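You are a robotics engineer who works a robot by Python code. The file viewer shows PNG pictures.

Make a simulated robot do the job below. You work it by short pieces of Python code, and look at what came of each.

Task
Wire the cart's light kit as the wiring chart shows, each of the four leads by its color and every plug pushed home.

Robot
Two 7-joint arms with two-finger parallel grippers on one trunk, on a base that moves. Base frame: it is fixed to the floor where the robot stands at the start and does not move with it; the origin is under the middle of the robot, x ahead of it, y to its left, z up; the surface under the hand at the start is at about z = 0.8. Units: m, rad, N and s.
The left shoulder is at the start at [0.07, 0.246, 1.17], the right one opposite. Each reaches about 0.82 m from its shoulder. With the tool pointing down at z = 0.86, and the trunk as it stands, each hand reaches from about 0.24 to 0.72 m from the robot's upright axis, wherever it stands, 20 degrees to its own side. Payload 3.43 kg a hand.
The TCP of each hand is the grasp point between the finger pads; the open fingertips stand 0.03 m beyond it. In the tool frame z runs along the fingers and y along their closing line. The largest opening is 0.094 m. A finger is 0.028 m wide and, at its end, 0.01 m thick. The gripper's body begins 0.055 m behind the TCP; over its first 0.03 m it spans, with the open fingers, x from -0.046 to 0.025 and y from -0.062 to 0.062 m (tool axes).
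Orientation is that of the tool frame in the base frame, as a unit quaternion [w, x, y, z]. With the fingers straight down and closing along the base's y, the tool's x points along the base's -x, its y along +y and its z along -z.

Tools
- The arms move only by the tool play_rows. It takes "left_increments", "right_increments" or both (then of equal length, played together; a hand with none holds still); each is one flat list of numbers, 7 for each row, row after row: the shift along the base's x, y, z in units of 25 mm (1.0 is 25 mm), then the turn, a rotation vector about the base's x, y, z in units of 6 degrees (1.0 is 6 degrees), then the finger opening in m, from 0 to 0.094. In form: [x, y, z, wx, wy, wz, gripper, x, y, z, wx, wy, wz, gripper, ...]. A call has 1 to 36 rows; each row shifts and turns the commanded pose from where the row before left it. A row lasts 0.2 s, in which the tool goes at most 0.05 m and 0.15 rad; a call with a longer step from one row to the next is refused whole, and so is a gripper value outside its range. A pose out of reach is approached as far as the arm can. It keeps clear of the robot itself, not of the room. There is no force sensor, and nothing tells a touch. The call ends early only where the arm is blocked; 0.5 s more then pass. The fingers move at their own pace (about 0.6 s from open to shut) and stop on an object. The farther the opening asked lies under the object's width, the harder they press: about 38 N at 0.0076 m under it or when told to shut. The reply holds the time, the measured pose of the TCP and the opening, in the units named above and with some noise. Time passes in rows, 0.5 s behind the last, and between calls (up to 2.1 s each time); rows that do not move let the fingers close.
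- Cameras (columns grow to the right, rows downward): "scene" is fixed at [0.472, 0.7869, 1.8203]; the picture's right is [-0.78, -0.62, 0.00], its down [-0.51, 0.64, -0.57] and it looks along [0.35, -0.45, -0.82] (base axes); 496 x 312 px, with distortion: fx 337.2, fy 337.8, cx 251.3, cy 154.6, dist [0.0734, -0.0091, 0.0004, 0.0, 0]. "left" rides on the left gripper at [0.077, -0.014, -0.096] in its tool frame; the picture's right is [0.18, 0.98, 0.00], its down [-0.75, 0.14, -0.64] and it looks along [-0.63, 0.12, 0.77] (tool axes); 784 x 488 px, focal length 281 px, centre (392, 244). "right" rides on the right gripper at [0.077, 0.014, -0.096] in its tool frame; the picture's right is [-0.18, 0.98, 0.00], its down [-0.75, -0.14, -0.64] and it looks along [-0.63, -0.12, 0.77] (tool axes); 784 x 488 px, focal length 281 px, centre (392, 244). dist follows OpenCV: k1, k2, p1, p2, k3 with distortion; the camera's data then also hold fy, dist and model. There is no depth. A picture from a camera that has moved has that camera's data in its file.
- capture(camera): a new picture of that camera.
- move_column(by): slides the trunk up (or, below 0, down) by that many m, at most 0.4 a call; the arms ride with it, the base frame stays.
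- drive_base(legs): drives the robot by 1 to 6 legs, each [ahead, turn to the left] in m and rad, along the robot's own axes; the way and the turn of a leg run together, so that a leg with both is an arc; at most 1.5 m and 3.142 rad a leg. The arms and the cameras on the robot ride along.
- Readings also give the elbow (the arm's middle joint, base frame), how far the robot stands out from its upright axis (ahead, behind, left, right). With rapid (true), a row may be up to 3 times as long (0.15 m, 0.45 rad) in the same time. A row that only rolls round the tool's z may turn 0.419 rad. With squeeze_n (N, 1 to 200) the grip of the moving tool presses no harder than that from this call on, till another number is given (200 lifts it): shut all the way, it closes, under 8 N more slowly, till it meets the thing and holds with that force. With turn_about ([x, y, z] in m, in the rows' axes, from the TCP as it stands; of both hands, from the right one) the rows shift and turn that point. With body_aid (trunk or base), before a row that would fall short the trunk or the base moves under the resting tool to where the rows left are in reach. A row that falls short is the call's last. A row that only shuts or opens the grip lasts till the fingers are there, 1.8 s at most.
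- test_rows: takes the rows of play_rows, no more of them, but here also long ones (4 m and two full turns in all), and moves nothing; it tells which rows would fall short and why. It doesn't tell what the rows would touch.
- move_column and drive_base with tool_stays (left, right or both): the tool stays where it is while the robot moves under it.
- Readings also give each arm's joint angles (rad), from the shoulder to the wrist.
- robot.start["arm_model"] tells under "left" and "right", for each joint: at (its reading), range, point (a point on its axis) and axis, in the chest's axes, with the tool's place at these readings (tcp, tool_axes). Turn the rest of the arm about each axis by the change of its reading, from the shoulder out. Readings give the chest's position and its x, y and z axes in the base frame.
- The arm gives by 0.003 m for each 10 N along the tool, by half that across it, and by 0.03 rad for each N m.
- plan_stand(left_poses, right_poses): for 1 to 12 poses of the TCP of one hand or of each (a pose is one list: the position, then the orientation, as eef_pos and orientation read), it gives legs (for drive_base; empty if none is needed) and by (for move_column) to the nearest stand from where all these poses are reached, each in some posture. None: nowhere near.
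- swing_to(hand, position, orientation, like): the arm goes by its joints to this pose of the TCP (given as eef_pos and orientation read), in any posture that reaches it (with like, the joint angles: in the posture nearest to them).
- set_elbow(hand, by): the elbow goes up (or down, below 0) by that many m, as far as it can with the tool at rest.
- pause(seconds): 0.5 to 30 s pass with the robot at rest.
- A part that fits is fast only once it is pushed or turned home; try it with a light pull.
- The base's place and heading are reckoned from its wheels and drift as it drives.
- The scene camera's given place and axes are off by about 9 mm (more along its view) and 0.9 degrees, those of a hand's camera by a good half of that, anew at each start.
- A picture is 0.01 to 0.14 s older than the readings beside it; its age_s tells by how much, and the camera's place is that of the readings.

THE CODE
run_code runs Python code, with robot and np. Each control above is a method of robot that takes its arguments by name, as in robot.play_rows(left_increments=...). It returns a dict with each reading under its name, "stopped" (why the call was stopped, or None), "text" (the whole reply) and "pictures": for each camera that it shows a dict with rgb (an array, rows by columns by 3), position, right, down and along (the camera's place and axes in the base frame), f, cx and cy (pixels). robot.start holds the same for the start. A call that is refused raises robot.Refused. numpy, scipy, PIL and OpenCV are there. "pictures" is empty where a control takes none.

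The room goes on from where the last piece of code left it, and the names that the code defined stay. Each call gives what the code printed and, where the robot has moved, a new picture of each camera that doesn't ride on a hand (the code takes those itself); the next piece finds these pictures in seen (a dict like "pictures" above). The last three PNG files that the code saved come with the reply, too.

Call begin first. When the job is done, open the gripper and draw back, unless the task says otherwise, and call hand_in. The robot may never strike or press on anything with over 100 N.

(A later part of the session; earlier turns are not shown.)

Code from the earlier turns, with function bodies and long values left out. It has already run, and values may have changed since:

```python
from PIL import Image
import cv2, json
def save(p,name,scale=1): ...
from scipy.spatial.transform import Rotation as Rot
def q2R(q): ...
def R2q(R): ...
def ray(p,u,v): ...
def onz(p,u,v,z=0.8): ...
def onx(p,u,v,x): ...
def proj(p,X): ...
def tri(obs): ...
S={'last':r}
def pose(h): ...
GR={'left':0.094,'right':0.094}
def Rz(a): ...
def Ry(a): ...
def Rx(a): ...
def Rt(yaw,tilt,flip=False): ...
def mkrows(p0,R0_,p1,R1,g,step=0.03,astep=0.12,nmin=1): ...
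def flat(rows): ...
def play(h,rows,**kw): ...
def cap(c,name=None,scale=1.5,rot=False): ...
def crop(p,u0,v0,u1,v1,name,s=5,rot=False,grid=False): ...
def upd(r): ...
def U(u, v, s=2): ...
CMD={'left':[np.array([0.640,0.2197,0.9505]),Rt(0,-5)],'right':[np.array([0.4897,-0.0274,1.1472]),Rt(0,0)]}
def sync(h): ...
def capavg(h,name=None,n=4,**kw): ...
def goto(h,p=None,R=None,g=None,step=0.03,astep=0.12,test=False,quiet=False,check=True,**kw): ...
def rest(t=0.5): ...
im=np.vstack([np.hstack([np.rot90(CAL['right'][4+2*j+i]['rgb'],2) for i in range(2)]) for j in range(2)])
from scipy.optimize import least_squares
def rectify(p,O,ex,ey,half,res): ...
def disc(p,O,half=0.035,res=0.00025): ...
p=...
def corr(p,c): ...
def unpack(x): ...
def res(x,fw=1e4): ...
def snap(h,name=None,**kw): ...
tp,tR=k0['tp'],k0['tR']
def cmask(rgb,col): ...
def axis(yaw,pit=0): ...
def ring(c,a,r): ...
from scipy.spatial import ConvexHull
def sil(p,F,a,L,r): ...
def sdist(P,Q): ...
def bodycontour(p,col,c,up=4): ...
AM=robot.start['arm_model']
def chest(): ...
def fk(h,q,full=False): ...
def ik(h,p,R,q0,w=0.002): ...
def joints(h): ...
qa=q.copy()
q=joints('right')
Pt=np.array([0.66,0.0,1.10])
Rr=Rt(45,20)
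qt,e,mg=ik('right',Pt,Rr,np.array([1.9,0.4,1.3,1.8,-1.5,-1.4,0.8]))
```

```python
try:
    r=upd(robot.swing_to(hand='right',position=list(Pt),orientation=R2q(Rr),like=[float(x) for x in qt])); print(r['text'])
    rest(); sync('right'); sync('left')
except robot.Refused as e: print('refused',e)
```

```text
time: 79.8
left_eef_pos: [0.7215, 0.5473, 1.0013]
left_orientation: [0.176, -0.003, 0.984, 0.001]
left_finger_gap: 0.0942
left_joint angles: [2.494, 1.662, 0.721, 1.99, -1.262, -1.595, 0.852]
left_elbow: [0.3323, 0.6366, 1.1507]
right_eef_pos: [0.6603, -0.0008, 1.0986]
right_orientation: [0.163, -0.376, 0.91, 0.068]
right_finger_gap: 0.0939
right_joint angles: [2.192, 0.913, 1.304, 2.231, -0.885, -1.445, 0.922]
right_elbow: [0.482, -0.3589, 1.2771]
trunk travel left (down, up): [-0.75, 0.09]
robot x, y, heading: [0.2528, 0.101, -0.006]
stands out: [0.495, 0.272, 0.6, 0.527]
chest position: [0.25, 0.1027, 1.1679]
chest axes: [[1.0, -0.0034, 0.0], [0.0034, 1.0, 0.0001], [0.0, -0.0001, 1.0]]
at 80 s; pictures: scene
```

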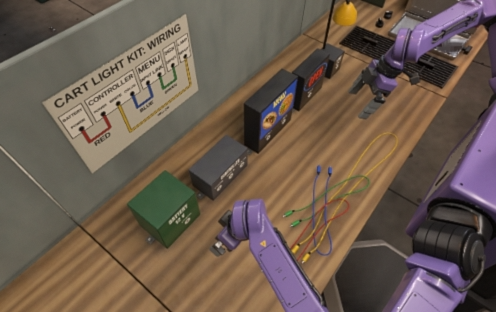

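```python
goto('left',[0.72,0.48,0.93],Rt(0,22),g=0.013)
goto('right',[0.72,0.2,1.02],Rt(90,48))
goto('right',[0.72,0.34,1.02],Rt(90,48)); rest()
p=snap('right','n1',rot=True,scale=2)
tp,tR=pose('left')
im=rectify(p,tp+tR@np.array([0,-0.012,-0.05]),-tR[:,0],tR[:,2],(0.10,0.10),0.0002)
im=im.copy()
for z in (-0.055,0,0.025,0.03): cv2.line(im,(0,int(500+(z+0.05)/0.0002)),(1000,int(500+(z+0.05)/0.0002)),(0,255,0),1)
for x in (-0.046,-0.014,0,0.014): cv2.line(im,(int(500-x/0.0002),0),(int(500-x/0.0002),1000),(0,255,0),1)
Image.fromarray(im).save('n1r.png')
```

```text
left at [0.7151 0.4806 0.9293] err [-4.9  0.6 -0.7] ang [-0.07  0.32 -0.25] gap 0.0132
right at [0.7205 0.2018 1.0208] err [0.5 1.8 0.8] ang [-0.27 -0.16  0.37] gap 0.0939
right at [0.7179 0.3395 1.0201] err [-2.1 -0.5  0.1] ang [-0.2  -0.02  0.26] gap 0.0939
at 86 s; pictures: scene, n1.png, n1r.png
```

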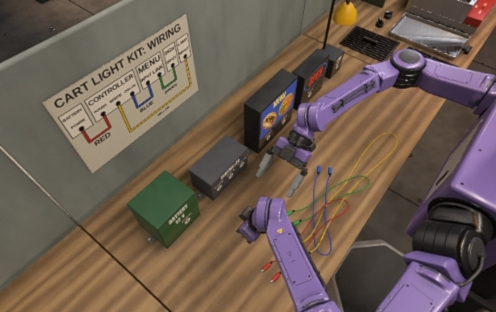

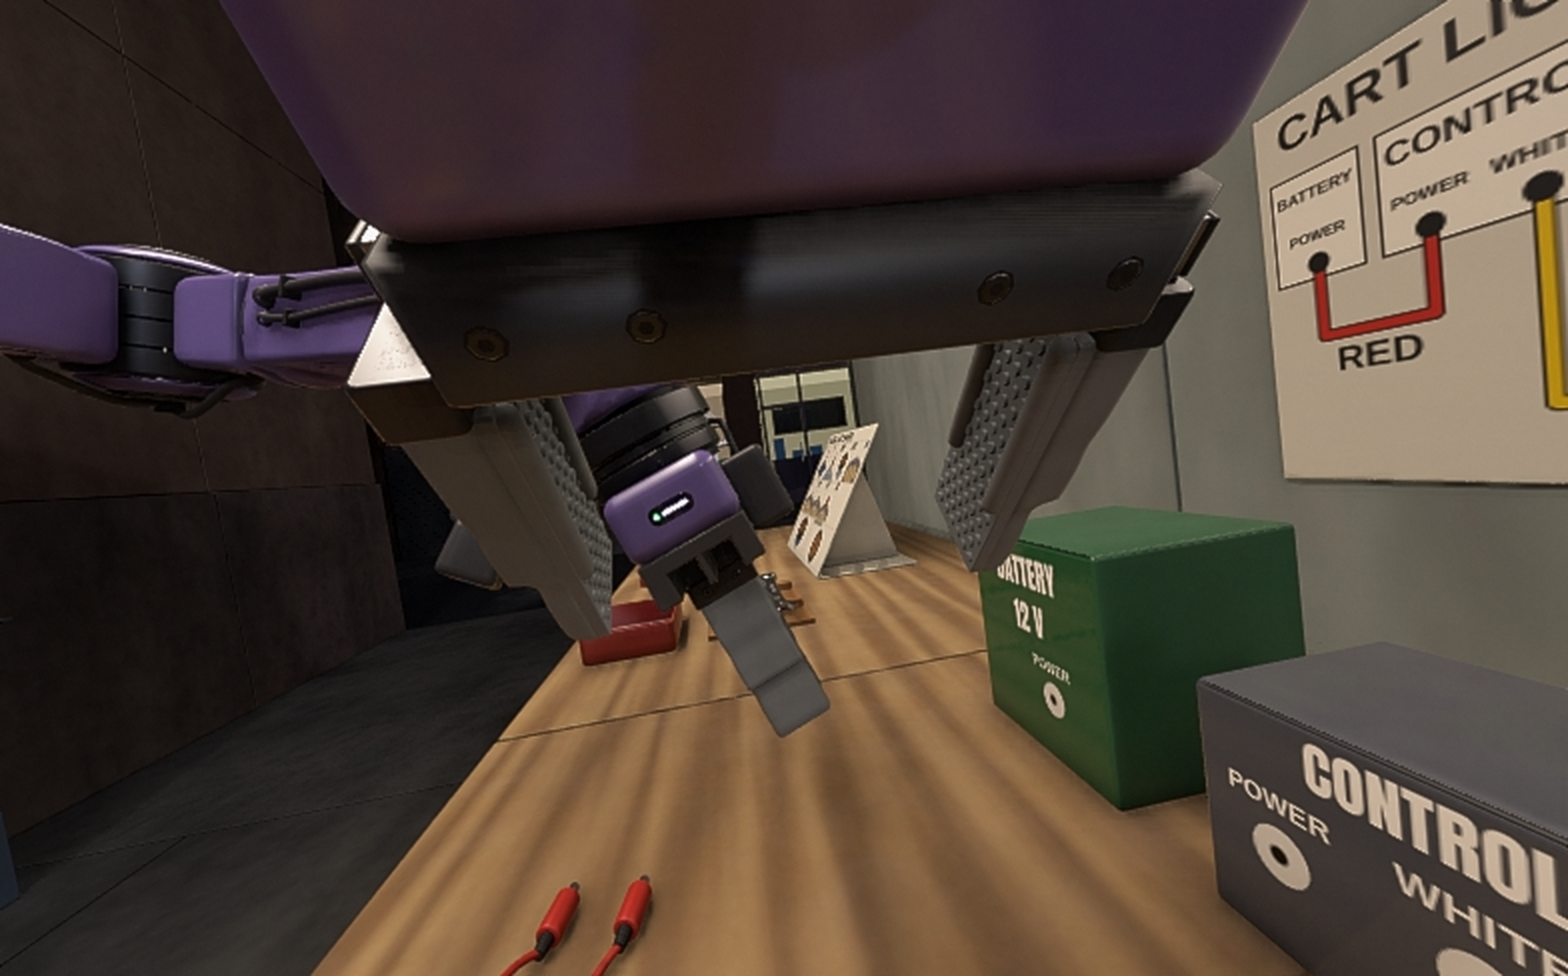

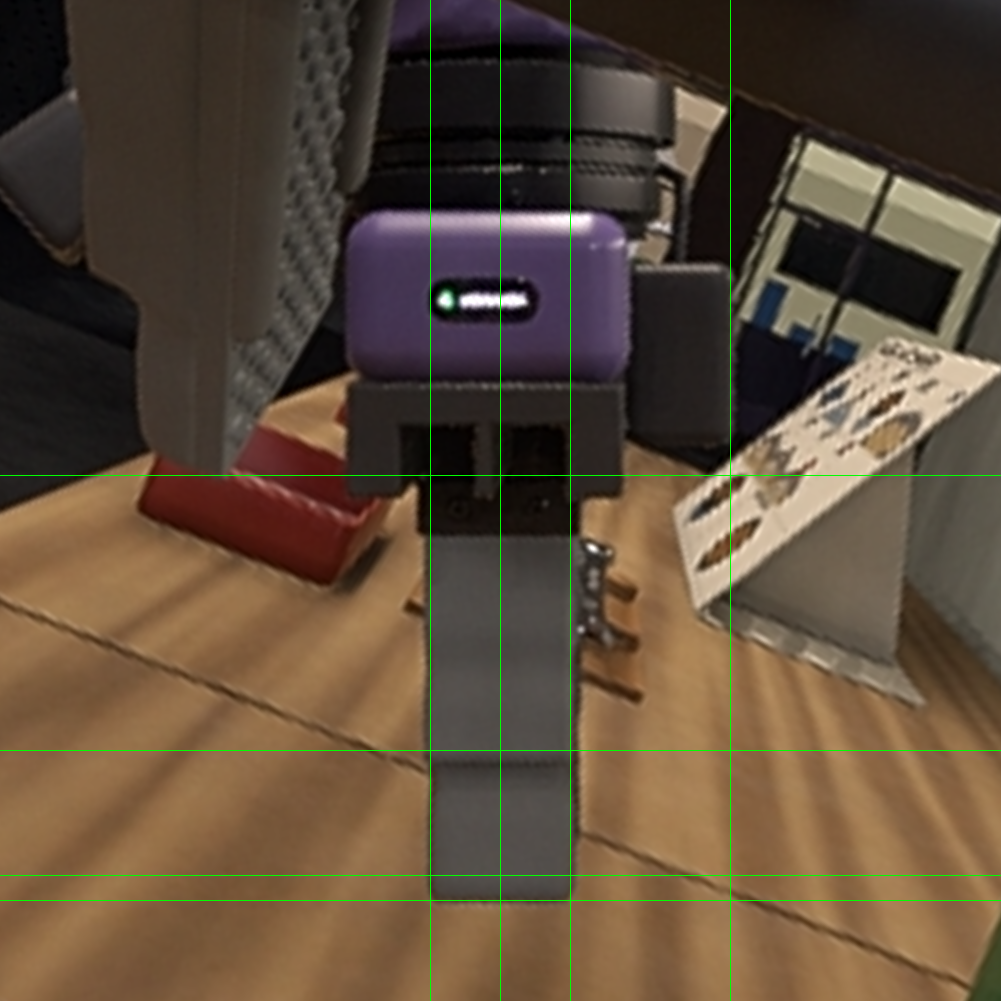

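```python
def rel(h,d=(0,0,0),w=None,**kw):
    p0,Ra=CMD[h]; return goto(h,p0+np.array(d,float),Ra if w is None else w@Ra,**kw)
def fine(h,p,R,n=3,tol=0.0004,**kw):
    p=np.array(p,float)
    for i in range(n):
        p1,R1=pose(h); e=p-p1; w=R@R1.T
        if np.abs(e).max()<tol and Rot.from_matrix(w).magnitude()<0.006: break
        rel(h,e,w,quiet=True,**kw)
    p1,R1=pose(h); print(h,'fine',p1,'err',np.round((p1-p)*1000,1),'ang',np.round(np.degrees(Rot.from_matrix(R1@R.T).as_rotvec()),2),'gap',S['last'][h+'_finger_gap'])
ZA=0.8072; LB=0.026; RB=0.0064
def gpose(F,yaw,t=20,fwd=0.027,dz=0.0):
    z=0.8017+0.029*np.cos(np.radians(t))+0.014*np.sin(np.radians(t))+dz
    p=np.array(F,float)-axis(yaw)*fwd; p[2]=z
    return p,Rt(yaw,t)
def fitplug(ps_,col,F,yaw,free_z=False):
    F=np.array(F,float); cts=[bodycontour(p,col,F-axis(yaw)*0.013) for p in ps_]
    def f(x):
        Fx=np.array([x[0],x[1],x[4] if free_z else ZA])
        return np.r_[np.concatenate([sdist(sil(p,Fx,axis(x[2]*1e3),LB+2*(x[3]-RB),x[3]),c) for p,c in zip(ps_,cts)]),(x[4]-ZA)*1]
    s=least_squares(f,np.r_[F[:2],yaw/1e3,RB,ZA],x_scale=1e-3,loss='soft_l1',diff_step=1e-4)
    x=s.x; Fx=np.array([x[0],x[1],x[4] if free_z else ZA])-axis(x[2]*1e3)*(x[3]-RB)
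    print(col,'F',Fx,'yaw',round(x[2]*1e3,1),'r',round(x[3]*1e3,2),'rms',round(np.sqrt(np.mean(s.fun**2)),2))
    return Fx,x[2]*1e3
def view(p,c,name=None,half=0.04,plugs=(),marks=(),size=700):
    uv=proj(p,c); w=half*p['f']/((np.asarray(c)-p['position'])@p['along']); s=size/(2*w)
    M=np.array([[-s,0,size/2+s*uv[0]],[0,-s,size/2+s*uv[1]]])
    im=cv2.warpAffine(p['rgb'],M,(size,size),flags=cv2.INTER_CUBIC)
    T=lambda P:np.round(np.atleast_2d(P)@M[:,:2].T+M[:,2]).astype(np.int32)
    for F,a in plugs:
        for P in (sil(p,F,a,LB,RB),sil(p,F+a*0.009,a,0.009,0.0027),sil(p,F-a*LB,a,0.009,0.003)):
            cv2.polylines(im,[T(P[ConvexHull(P).vertices])],True,(0,255,255),1,cv2.LINE_AA)
    for m in marks: cv2.drawMarker(im,tuple(int(x) for x in T(proj(p,m))[0]),(255,0,255),cv2.MARKER_CROSS,14,1)
    if name: Image.fromarray(im).save(name+'.png')
    p['M']=M
    return im
def unview(p,u,v):
    M=p['M']; return tuple(np.linalg.solve(M[:,:2],np.array([u,v])-M[:,2]))
goto('right',[0.70,0.10,1.0],Rt(80,35))
F,yaw=np.array([0.6297,0.5098,ZA]),81
P,R=gpose(F,yaw)
goto('left',P+[0,0,0.08],R,g=0.034); rest(); q1=snap('left','q1',rot=True)
goto('left',P+[0,0,0.03],R); rest(); q2=snap('left','q2',rot=True)
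F,yaw=fitplug([q1,q2],'r',F,yaw,True)
F,yaw=fitplug([q1,q2],'r',F,yaw)
Image.fromarray(np.hstack([view(q,F-axis(yaw)*0.013,plugs=[(F,axis(yaw))]) for q in(q1,q2)])).save('v.png')
```

```text
right at [0.7003 0.0998 1.0012] err [ 0.3 -0.2  1.2] ang [0.03 0.1  0.51] gap 0.0939
left at [0.6209 0.4849 0.9126] err [-4.6  1.8 -1.1] ang [-0.38  0.16 -0.12] gap 0.0342
left at [0.6216 0.4846 0.8627] err [-3.9  1.5 -1. ] ang [-0.22  0.14 -0.12] gap 0.0342
r F [0.6295 0.5173 0.8024] yaw 81.0 r 5.99 rms 0.63
r F [0.6292 0.5134 0.8072] yaw 80.9 r 5.77 rms 0.71
at 93 s; pictures: scene, q1.png, q2.png, v.png
```

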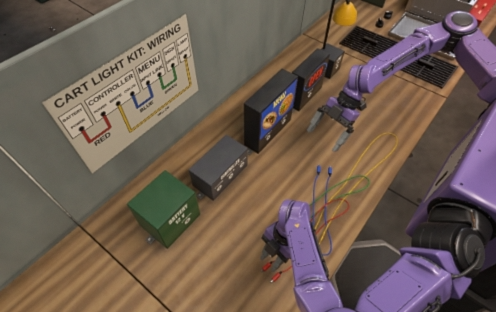

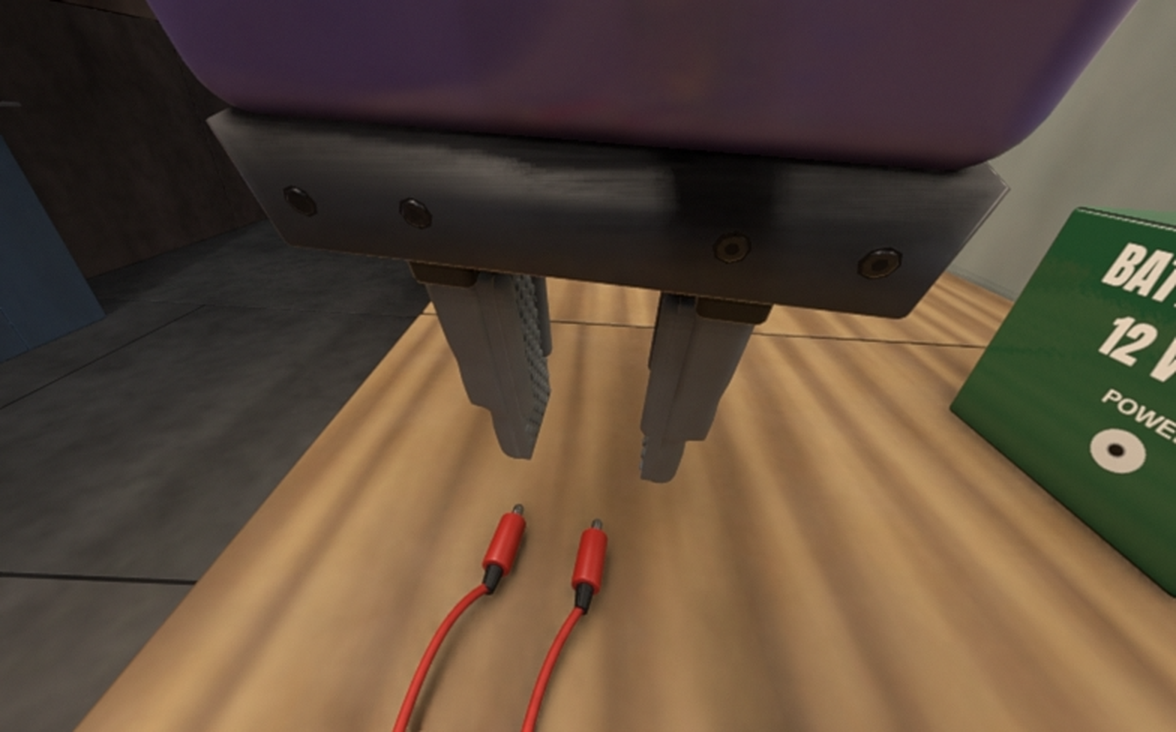

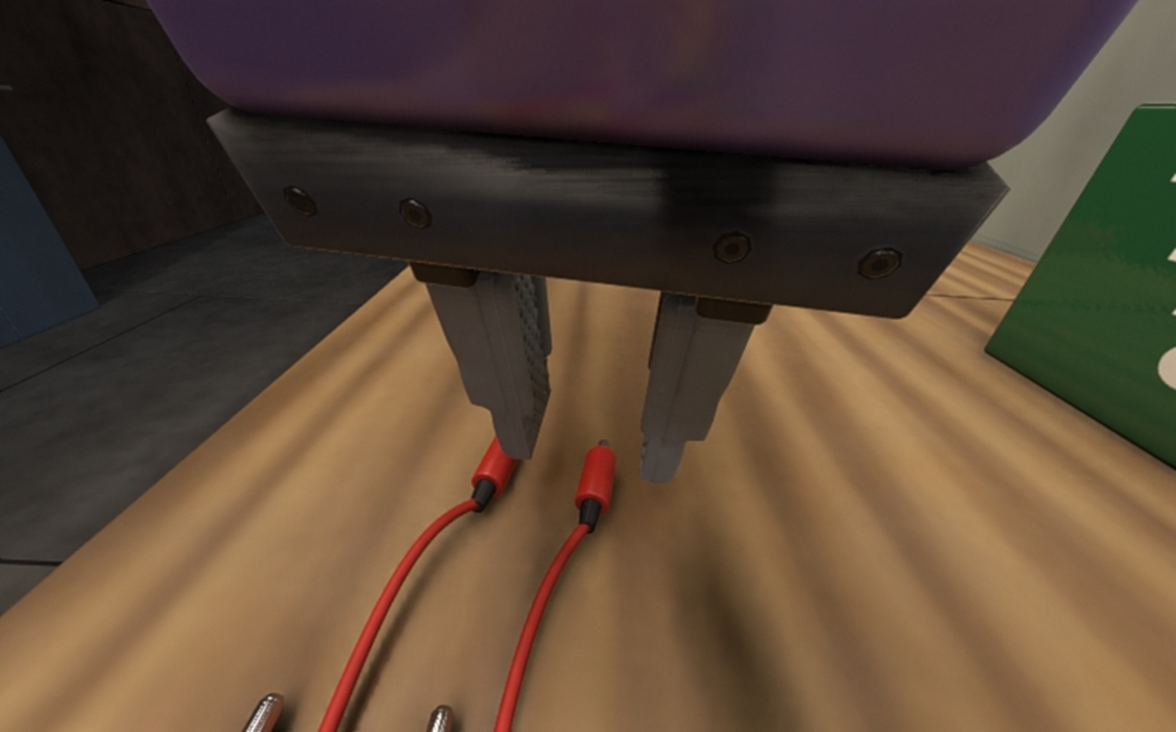

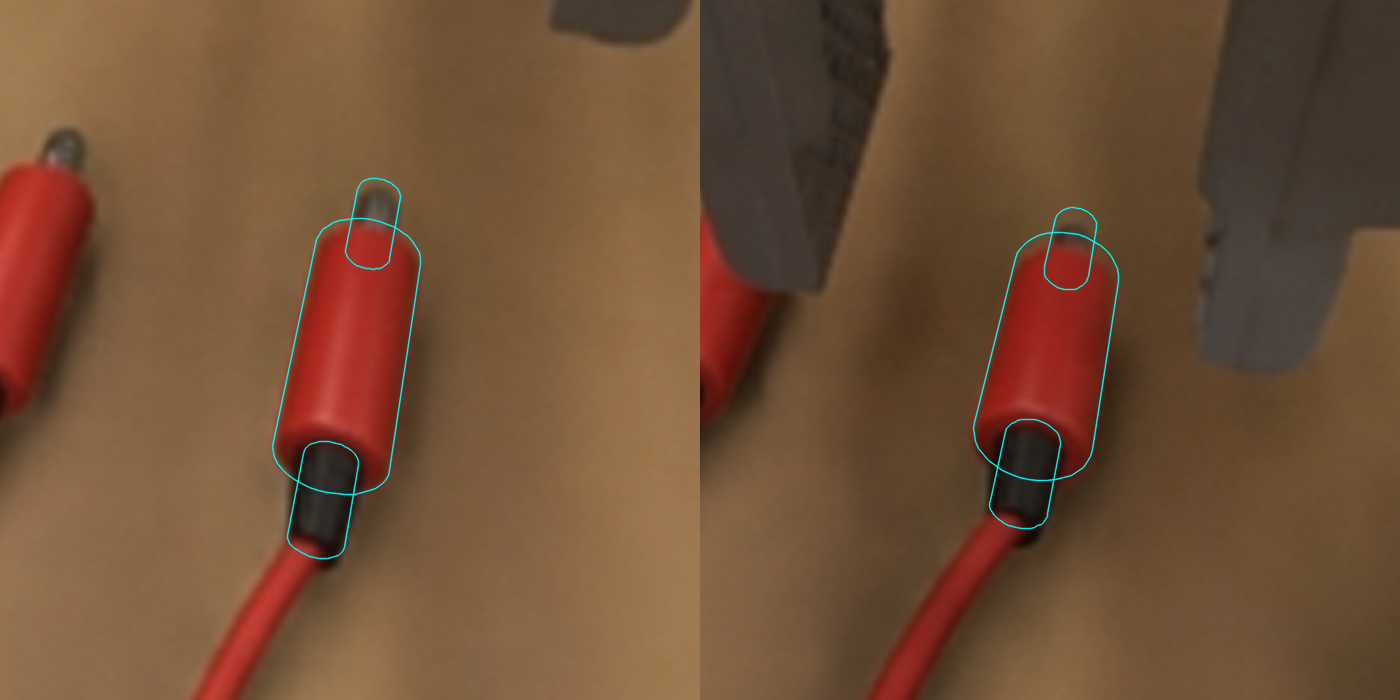

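```python
goto('left',[0.66,0.49,0.90],Rt(0,10),g=0.06); rest(); q3=snap('left','q3',rot=True)
goto('left',[0.62,0.49,0.875],Rt(0,22)); rest(); q4=snap('left','q4',rot=True)
F,yaw=fitplug([q3,q4],'r',F,yaw,True)
F,yaw=fitplug([q1,q2,q3,q4],'r',F,yaw,True)
Image.fromarray(np.hstack([view(q,F-axis(yaw)*0.013,plugs=[(F,axis(yaw))]) for q in(q3,q4)])).save('v.png')
```

```text
left at [0.6559 0.4936 0.8994] err [-4.1  3.6 -0.6] ang [ 0.04  0.13 -0.46] gap 0.0603
left at [0.6182 0.4953 0.8747] err [-1.8  5.3 -0.3] ang [ 0.2   0.21 -0.43] gap 0.0603
r F [0.6312 0.5135 0.8063] yaw 80.8 r 6.05 rms 0.77
r F [0.6297 0.513  0.8088] yaw 80.2 r 5.76 rms 1.2
at 98 s; pictures: scene, q3.png, q4.png, v.png
```

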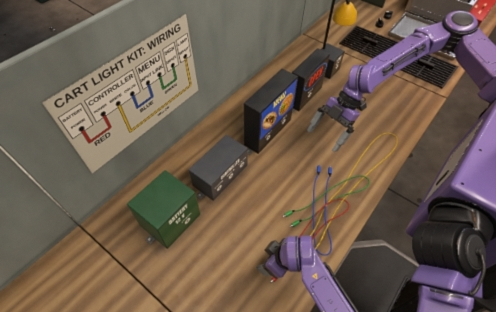

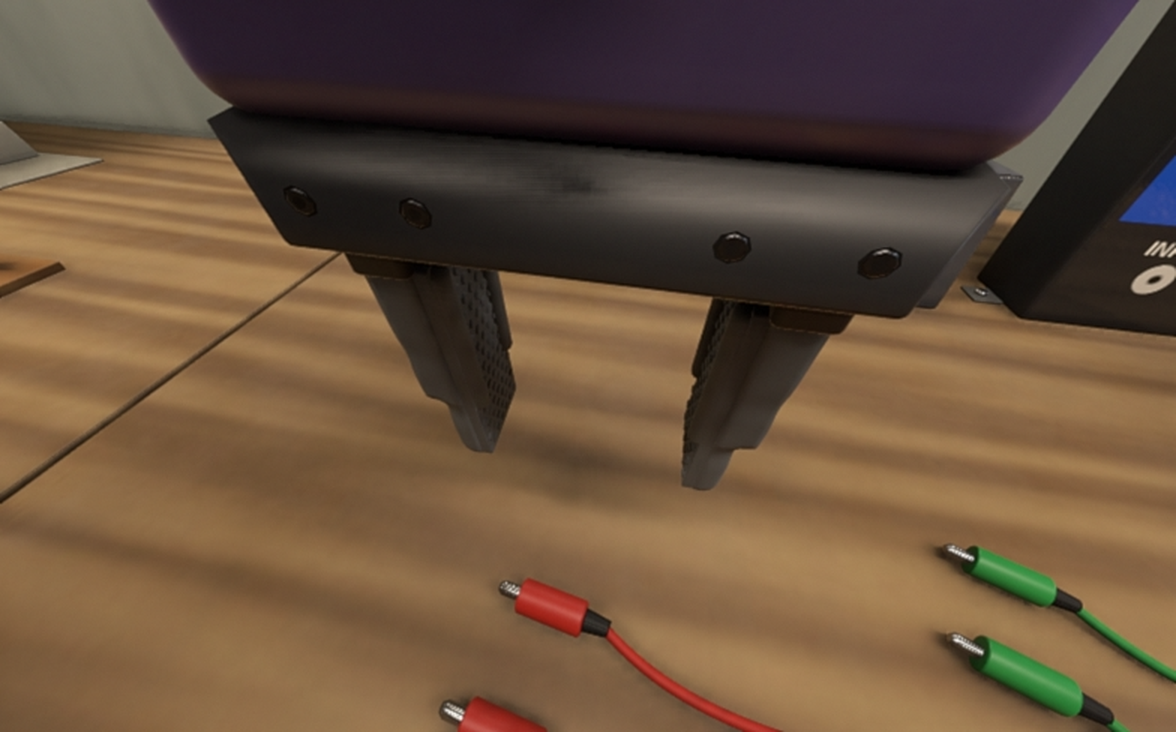

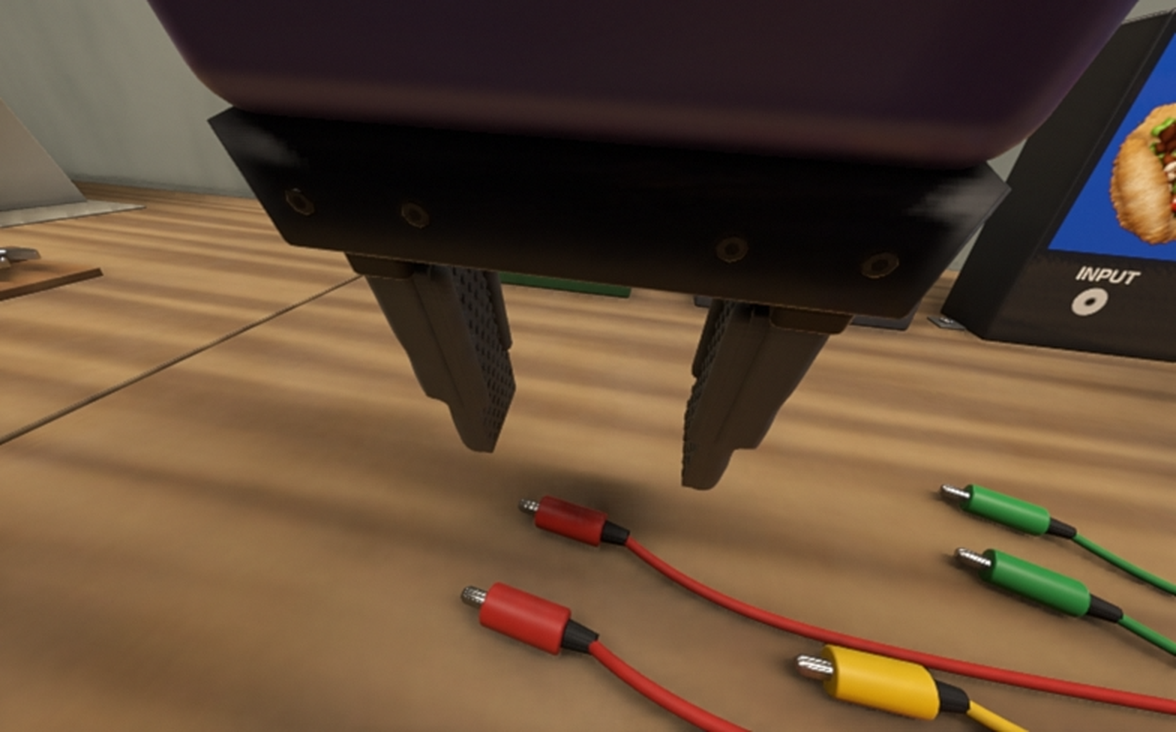

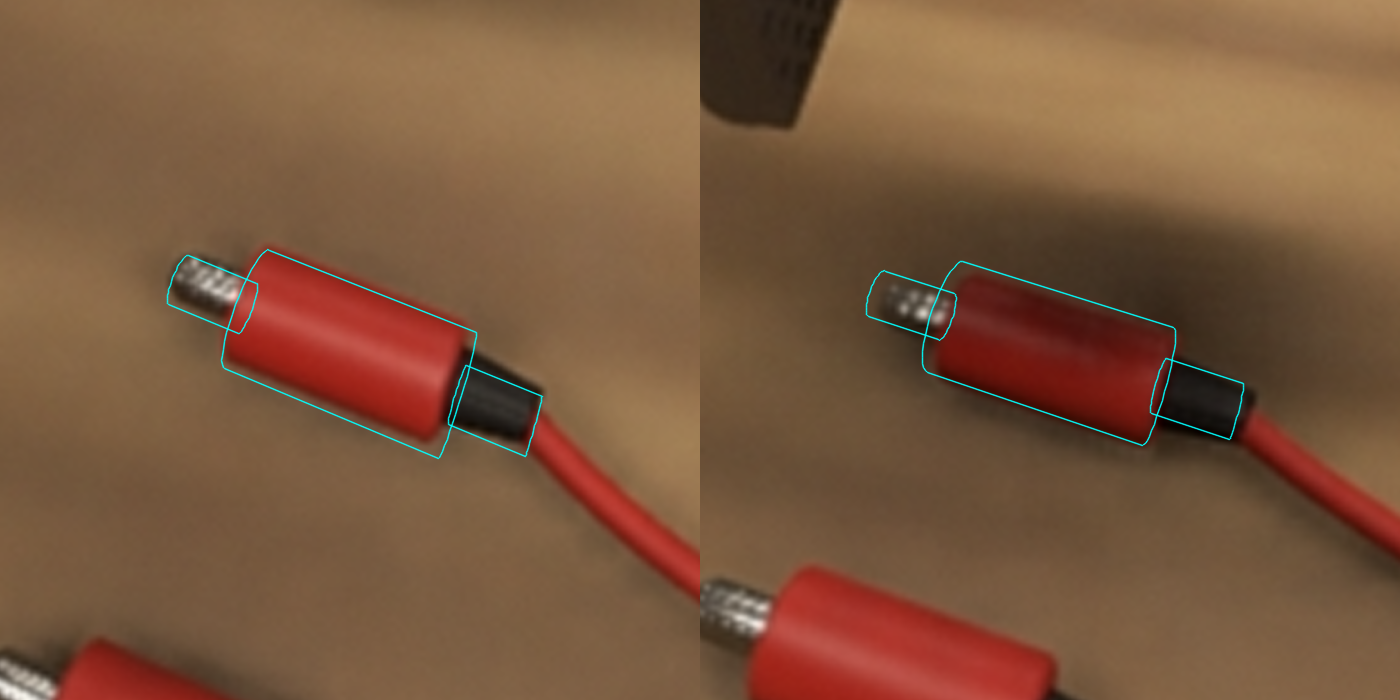

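```python
LB=0.0253; RB=0.0061
F=np.array([0.6295,0.513,ZA]); yaw=80.8
P,R=gpose(F,yaw,fwd=0.0265)
goto('left',P+[0,0,0.04],R,g=0.032); fine('left',P+[0,0,0.02],R,n=1)
rel('left',[0,0,-0.016],step=0.008); fine('left',P,R)
q5=snap('left','q5',rot=True)
F2,yaw2=fitplug([q5],'r',F,yaw)
view(q5,F-axis(yaw)*0.013,'v',plugs=[(F,axis(yaw))])
```

```text
left at [0.6234 0.4875 0.8718] err [-1.9  0.7 -1.9] ang [-0.06 -0.02 -0.03] gap 0.032
left fine [0.6232 0.4887 0.8552] err [-2.1  1.9  1.5] ang [-0.06  0.01 -0.19] gap 0.032
left at [0.6252 0.487  0.8391] err [-1.9  0.8 -0.6] ang [-0.03  0.07 -0.21] gap 0.032
left fine [0.6274 0.487  0.8334] err [ 2.1  0.2 -0.3] ang [-0.42 -0.2   0.27] gap 0.032
r F [0.6293 0.5121 0.8072] yaw 80.5 r 5.86 rms 1.1
at 104 s; pictures: scene, q5.png, v.png
```

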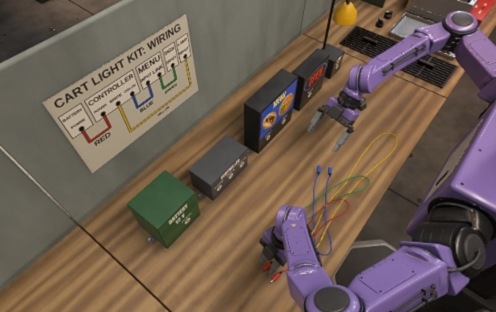

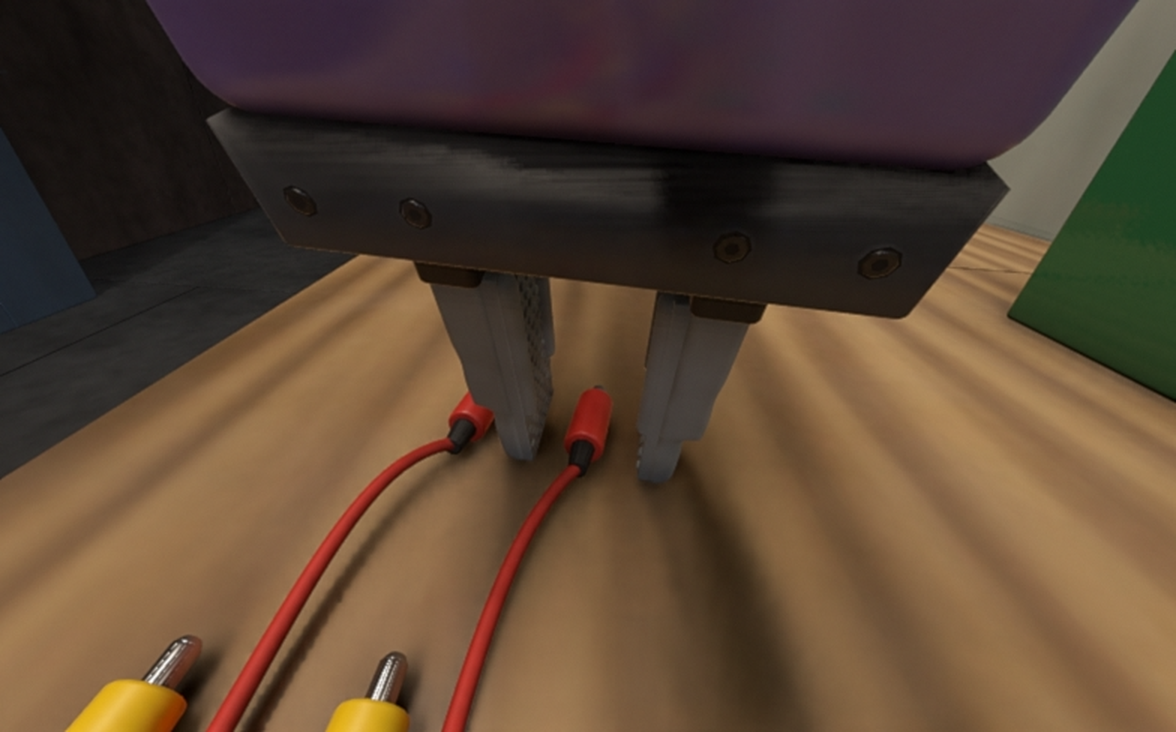

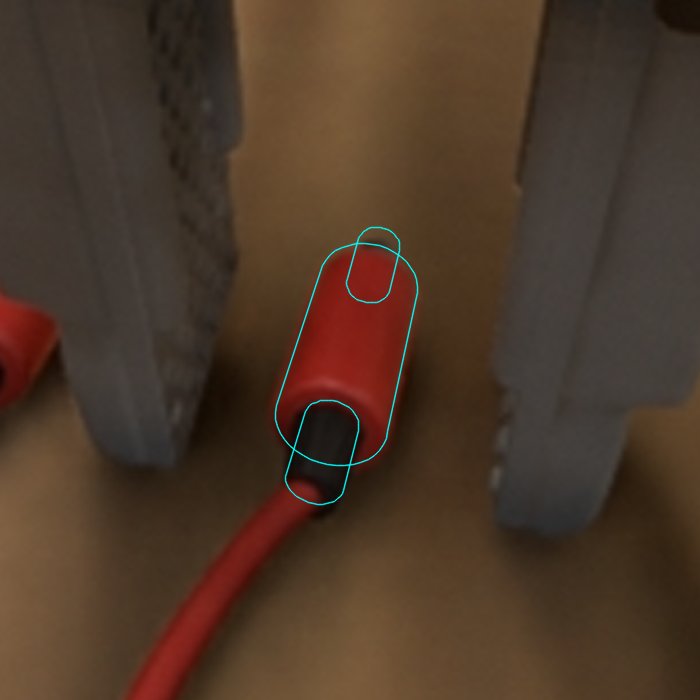

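```python
print('P',P,'CMD',CMD['left'][0],pose('left')[0])
for i in range(3): rest(); print(pose('left')[0],S['last']['chest position'],S['last']['chest axes'][0])
for i in range(4):
    rel('left',[-0.0007,0,0],quiet=True); a=pose('left')[0]; rest(); print(CMD['left'][0],a,pose('left')[0])
```

```text
P [0.6253 0.4868 0.8337] CMD [0.6291 0.4849 0.8336] [0.6274 0.487  0.8334]
[0.6273 0.4871 0.8333] [0.2491, 0.1021, 1.1687] [1.0, -0.0035, 0.0]
[0.6273 0.4871 0.8333] [0.2491, 0.1021, 1.1687] [1.0, -0.0034, -0.0001]
[0.6273 0.4871 0.8333] [0.2491, 0.1021, 1.1687] [1.0, -0.0034, -0.0001]
[0.6284 0.4849 0.8336] [0.6259 0.4873 0.8355] [0.6257 0.4869 0.8354]
[0.6277 0.4849 0.8336] [0.6257 0.4869 0.8354] [0.6258 0.4869 0.8354]
[0.627  0.4849 0.8336] [0.6246 0.4866 0.833 ] [0.6245 0.4866 0.8329]
[0.6263 0.4849 0.8336] [0.623  0.4877 0.8324] [0.623  0.4878 0.8323]
at 109 s; pictures: scene
```

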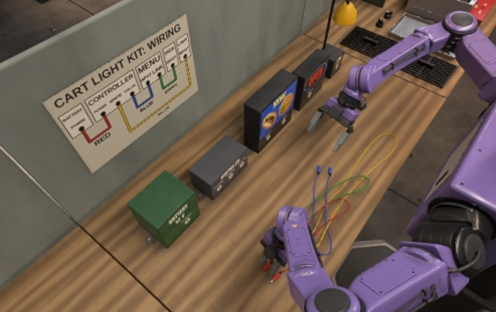

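```python
rel('left',[0.001,0,0.004],quiet=True)
for d in ([0,0,0],[0.0005,0,0],[0.0005,0,0],[0.0005,0,0],[0,0,0],[0,0,0],[0,0.0005,0],[0,0.0005,0],[0,0,0.0005],[0,0,0.0005]):
    rel('left',d,quiet=True); rest(); q=snap('left'); print(CMD['left'][0],pose('left')[0],np.round((pose('left')[0]-CMD['left'][0])*1000,1),joints('left'),end=' '); fitplug([q],'r',F,yaw)
```

```text
[0.6273 0.4849 0.8376] [0.6248 0.4873 0.838 ] [-2.5  2.4  0.4] [ 2.239  1.223  0.323  2.196 -1.628 -1.422  2.852] r F [0.6296 0.5112 0.8072] yaw 80.4 r 5.85 rms 1.12
[0.6278 0.4849 0.8376] [0.6247 0.4873 0.838 ] [-3.1  2.4  0.4] [ 2.239  1.223  0.323  2.196 -1.628 -1.422  2.852] r F [0.6296 0.5109 0.8072] yaw 80.4 r 5.89 rms 1.1
[0.6283 0.4849 0.8376] [0.6246 0.487  0.8364] [-3.7  2.1 -1.2] [ 2.229  1.213  0.328  2.187 -1.627 -1.414  2.85 ] r F [0.6299 0.5128 0.8072] yaw 80.5 r 5.9 rms 1.02
[0.6288 0.4849 0.8376] [0.6252 0.4859 0.8369] [-3.6  1.  -0.7] [ 2.232  1.215  0.328  2.189 -1.625 -1.415  2.85 ] r F [0.6304 0.512  0.8072] yaw 80.4 r 5.83 rms 1.07
[0.6288 0.4849 0.8376] [0.6252 0.4859 0.8368] [-3.6  1.  -0.8] [ 2.232  1.215  0.328  2.189 -1.625 -1.415  2.85 ] r F [0.6305 0.5119 0.8072] yaw 80.5 r 5.81 rms 1.09
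[0.6288 0.4849 0.8376] [0.6252 0.4859 0.8368] [-3.6  1.  -0.8] [ 2.232  1.215  0.328  2.189 -1.625 -1.415  2.85 ] r F [0.6305 0.5121 0.8072] yaw 80.3 r 5.76 rms 1.12
[0.6288 0.4854 0.8376] [0.6252 0.4859 0.8368] [-3.6  0.5 -0.8] [ 2.232  1.215  0.328  2.189 -1.625 -1.415  2.85 ] r F [0.6305 0.5122 0.8072] yaw 80.1 r 5.77 rms 1.05
[0.6288 0.4859 0.8376] [0.6252 0.4859 0.8368] [-3.6 -0.  -0.8] [ 2.232  1.215  0.328  2.189 -1.625 -1.415  2.85 ] r F [0.6305 0.512  0.8072] yaw 80.2 r 5.84 rms 1.05
[0.6288 0.4859 0.8381] [0.6252 0.4859 0.8368] [-3.6 -0.  -1.3] [ 2.232  1.215  0.328  2.189 -1.625 -1.415  2.85 ] r F [0.6304 0.512  0.8072] yaw 80.5 r 5.84 rms 1.07
[0.6288 0.4859 0.8386] [0.6262 0.486  0.8399] [-2.6  0.1  1.3] [ 2.236  1.216  0.326  2.189 -1.623 -1.419  2.848] r F [0.6307 0.5133 0.8072] yaw 80.2 r 5.83 rms 1.06
at 119 s; pictures: scene
```

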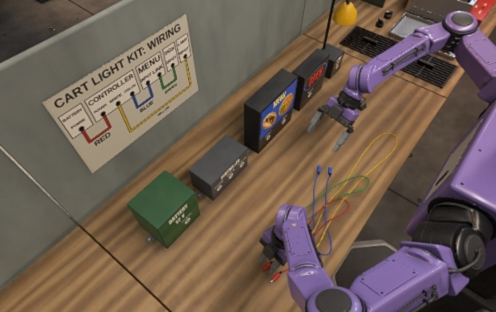

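```python
def grip(h,g,n=1,**kw):
    GR[h]=g; r=play(h,[[0]*6+[g]]*n,**kw); print(h,'gap',r[h+'_finger_gap'],pose(h)[0]); return r
rel('left',[0,0,-0.0053]); rest()
g0=snap('left','g0',rot=True)
grip('left',0.017); grip('left',0.0,3)
g1=snap('left','g1',rot=True)
rel('left',[0,0,0.03],step=0.01); rest()
g2=snap('left','g2',rot=True)
Ft=g1['tR'].T@(F-g1['tp']); Ft[1]=0; at=g1['tR'].T@axis(yaw); at[1]=0; print(Ft,at)
def inhand(q,Ft,at): return q['tp']+q['tR']@Ft,q['tR']@at
Image.fromarray(np.hstack([view(q,inhand(q,Ft-at*0.013,at)[0],plugs=[inhand(q,Ft,at)],size=520,half=0.03) for q in(g0,g1,g2)])).save('v.png')
```

```text
left at [0.6253 0.4867 0.8329] err [-3.5  0.8 -0.4] ang [-0.39  0.02 -0.22] gap 0.032
left gap 0.0174 [0.6246 0.4862 0.8331]
left gap 0.0111 [0.6247 0.4862 0.8331]
left at [0.6263 0.4873 0.8624] err [-2.5  1.4 -0.9] ang [-0.39  0.2  -0.26] gap 0.0111
[-0.017   0.      0.0335] [-0.942   0.      0.3355]
at 123 s; pictures: scene, g1.png, g2.png, v.png
```

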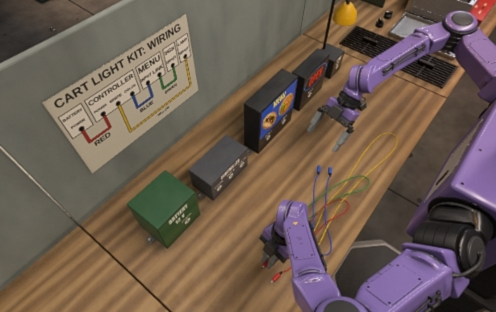

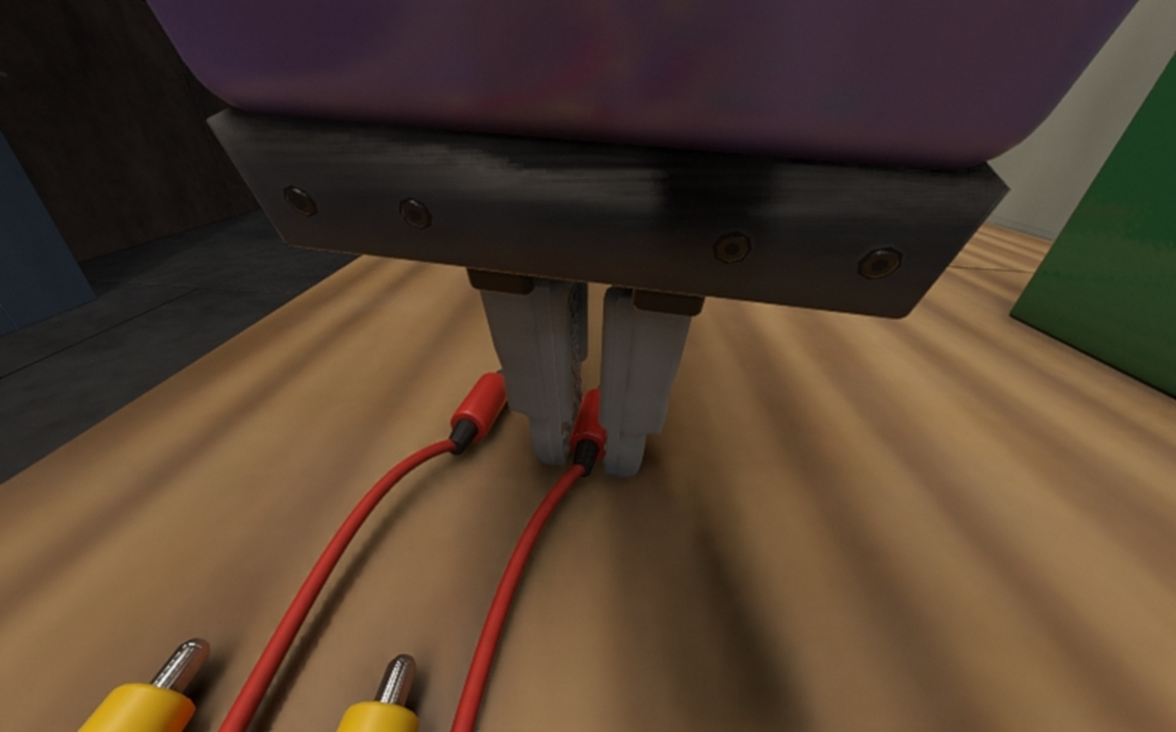

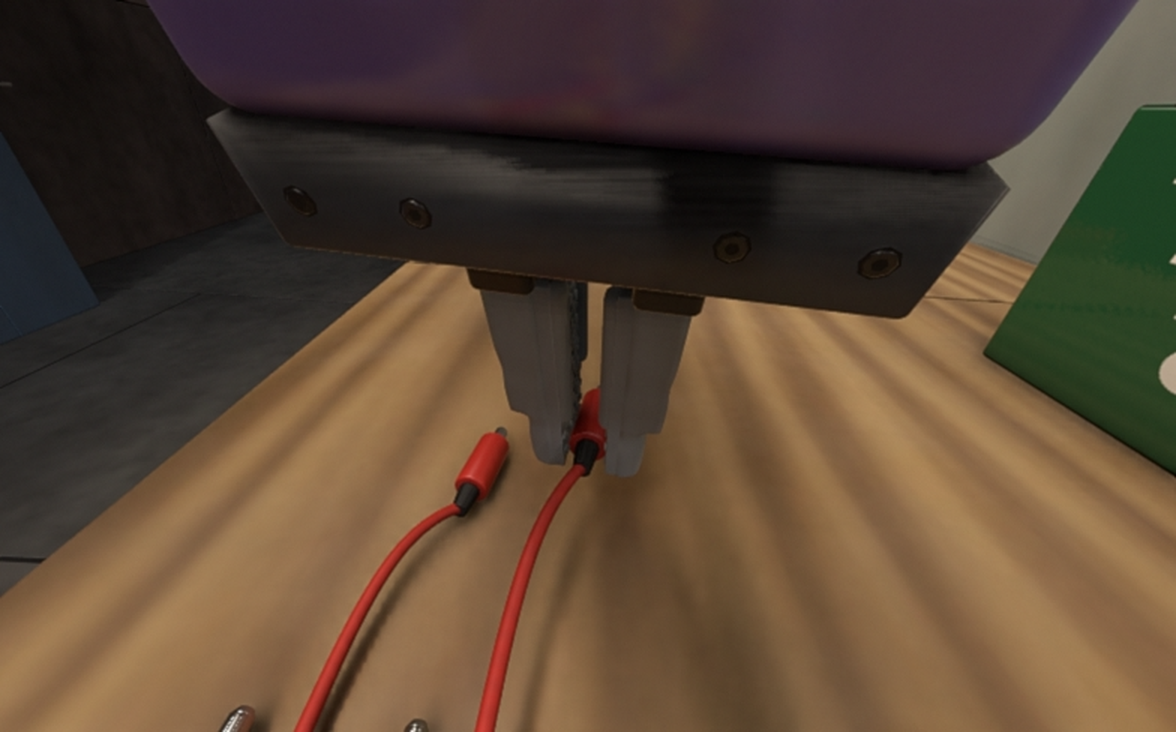

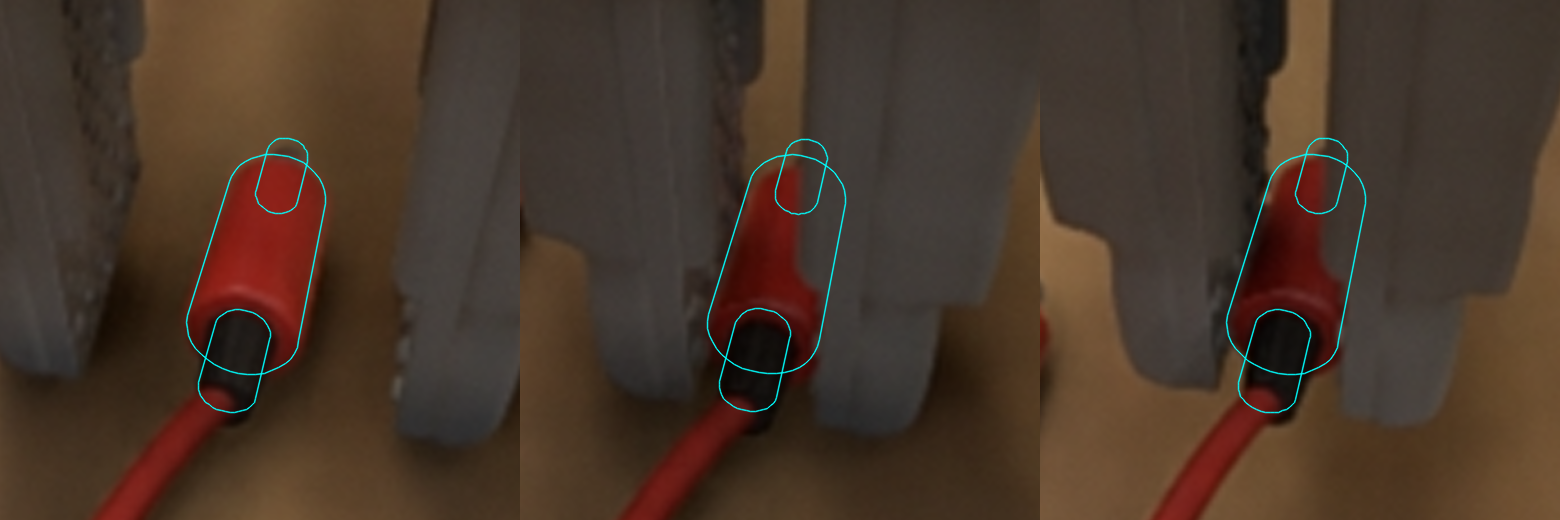

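```python
goto('left',[0.66,0.49,0.89],Rt(60,20),step=0.015,astep=0.08)
goto('left',[0.77,0.48,0.875],Rt(0,20),step=0.015,astep=0.08)
for P,R in (([0.78,0.35,0.89],Rt(85,30)),([0.78,0.33,0.90],Rt(85,35)),([0.78,0.31,0.90],Rt(80,35))):
    if goto('right',P,R,test=True): break
goto('right',P,R); rest()
s=snap('right','s1',rot=True); l=snap('left','l1',rot=True)
Fw,aw=inhand(l,Ft,at)
Image.fromarray(np.hstack([view(q,Fw-aw*0.01,plugs=[(Fw,aw)],size=700,half=0.035) for q in(s,l)])).save('v.png')
```

```text
left at [0.656  0.4907 0.8884] err [-4.   0.7 -1.6] ang [-0.19 -0.06 -0.07] gap 0.0111
left at [0.768  0.4821 0.8733] err [-2.   2.1 -1.7] ang [ 0.04  0.42 -0.23] gap 0.0111
every row is in reach
right at [0.7796 0.3488 0.8941] err [-0.4 -1.2  4.1] ang [-0.13  0.26  0.28] gap 0.0939
at 131 s; pictures: scene, s1.png, l1.png, v.png
```

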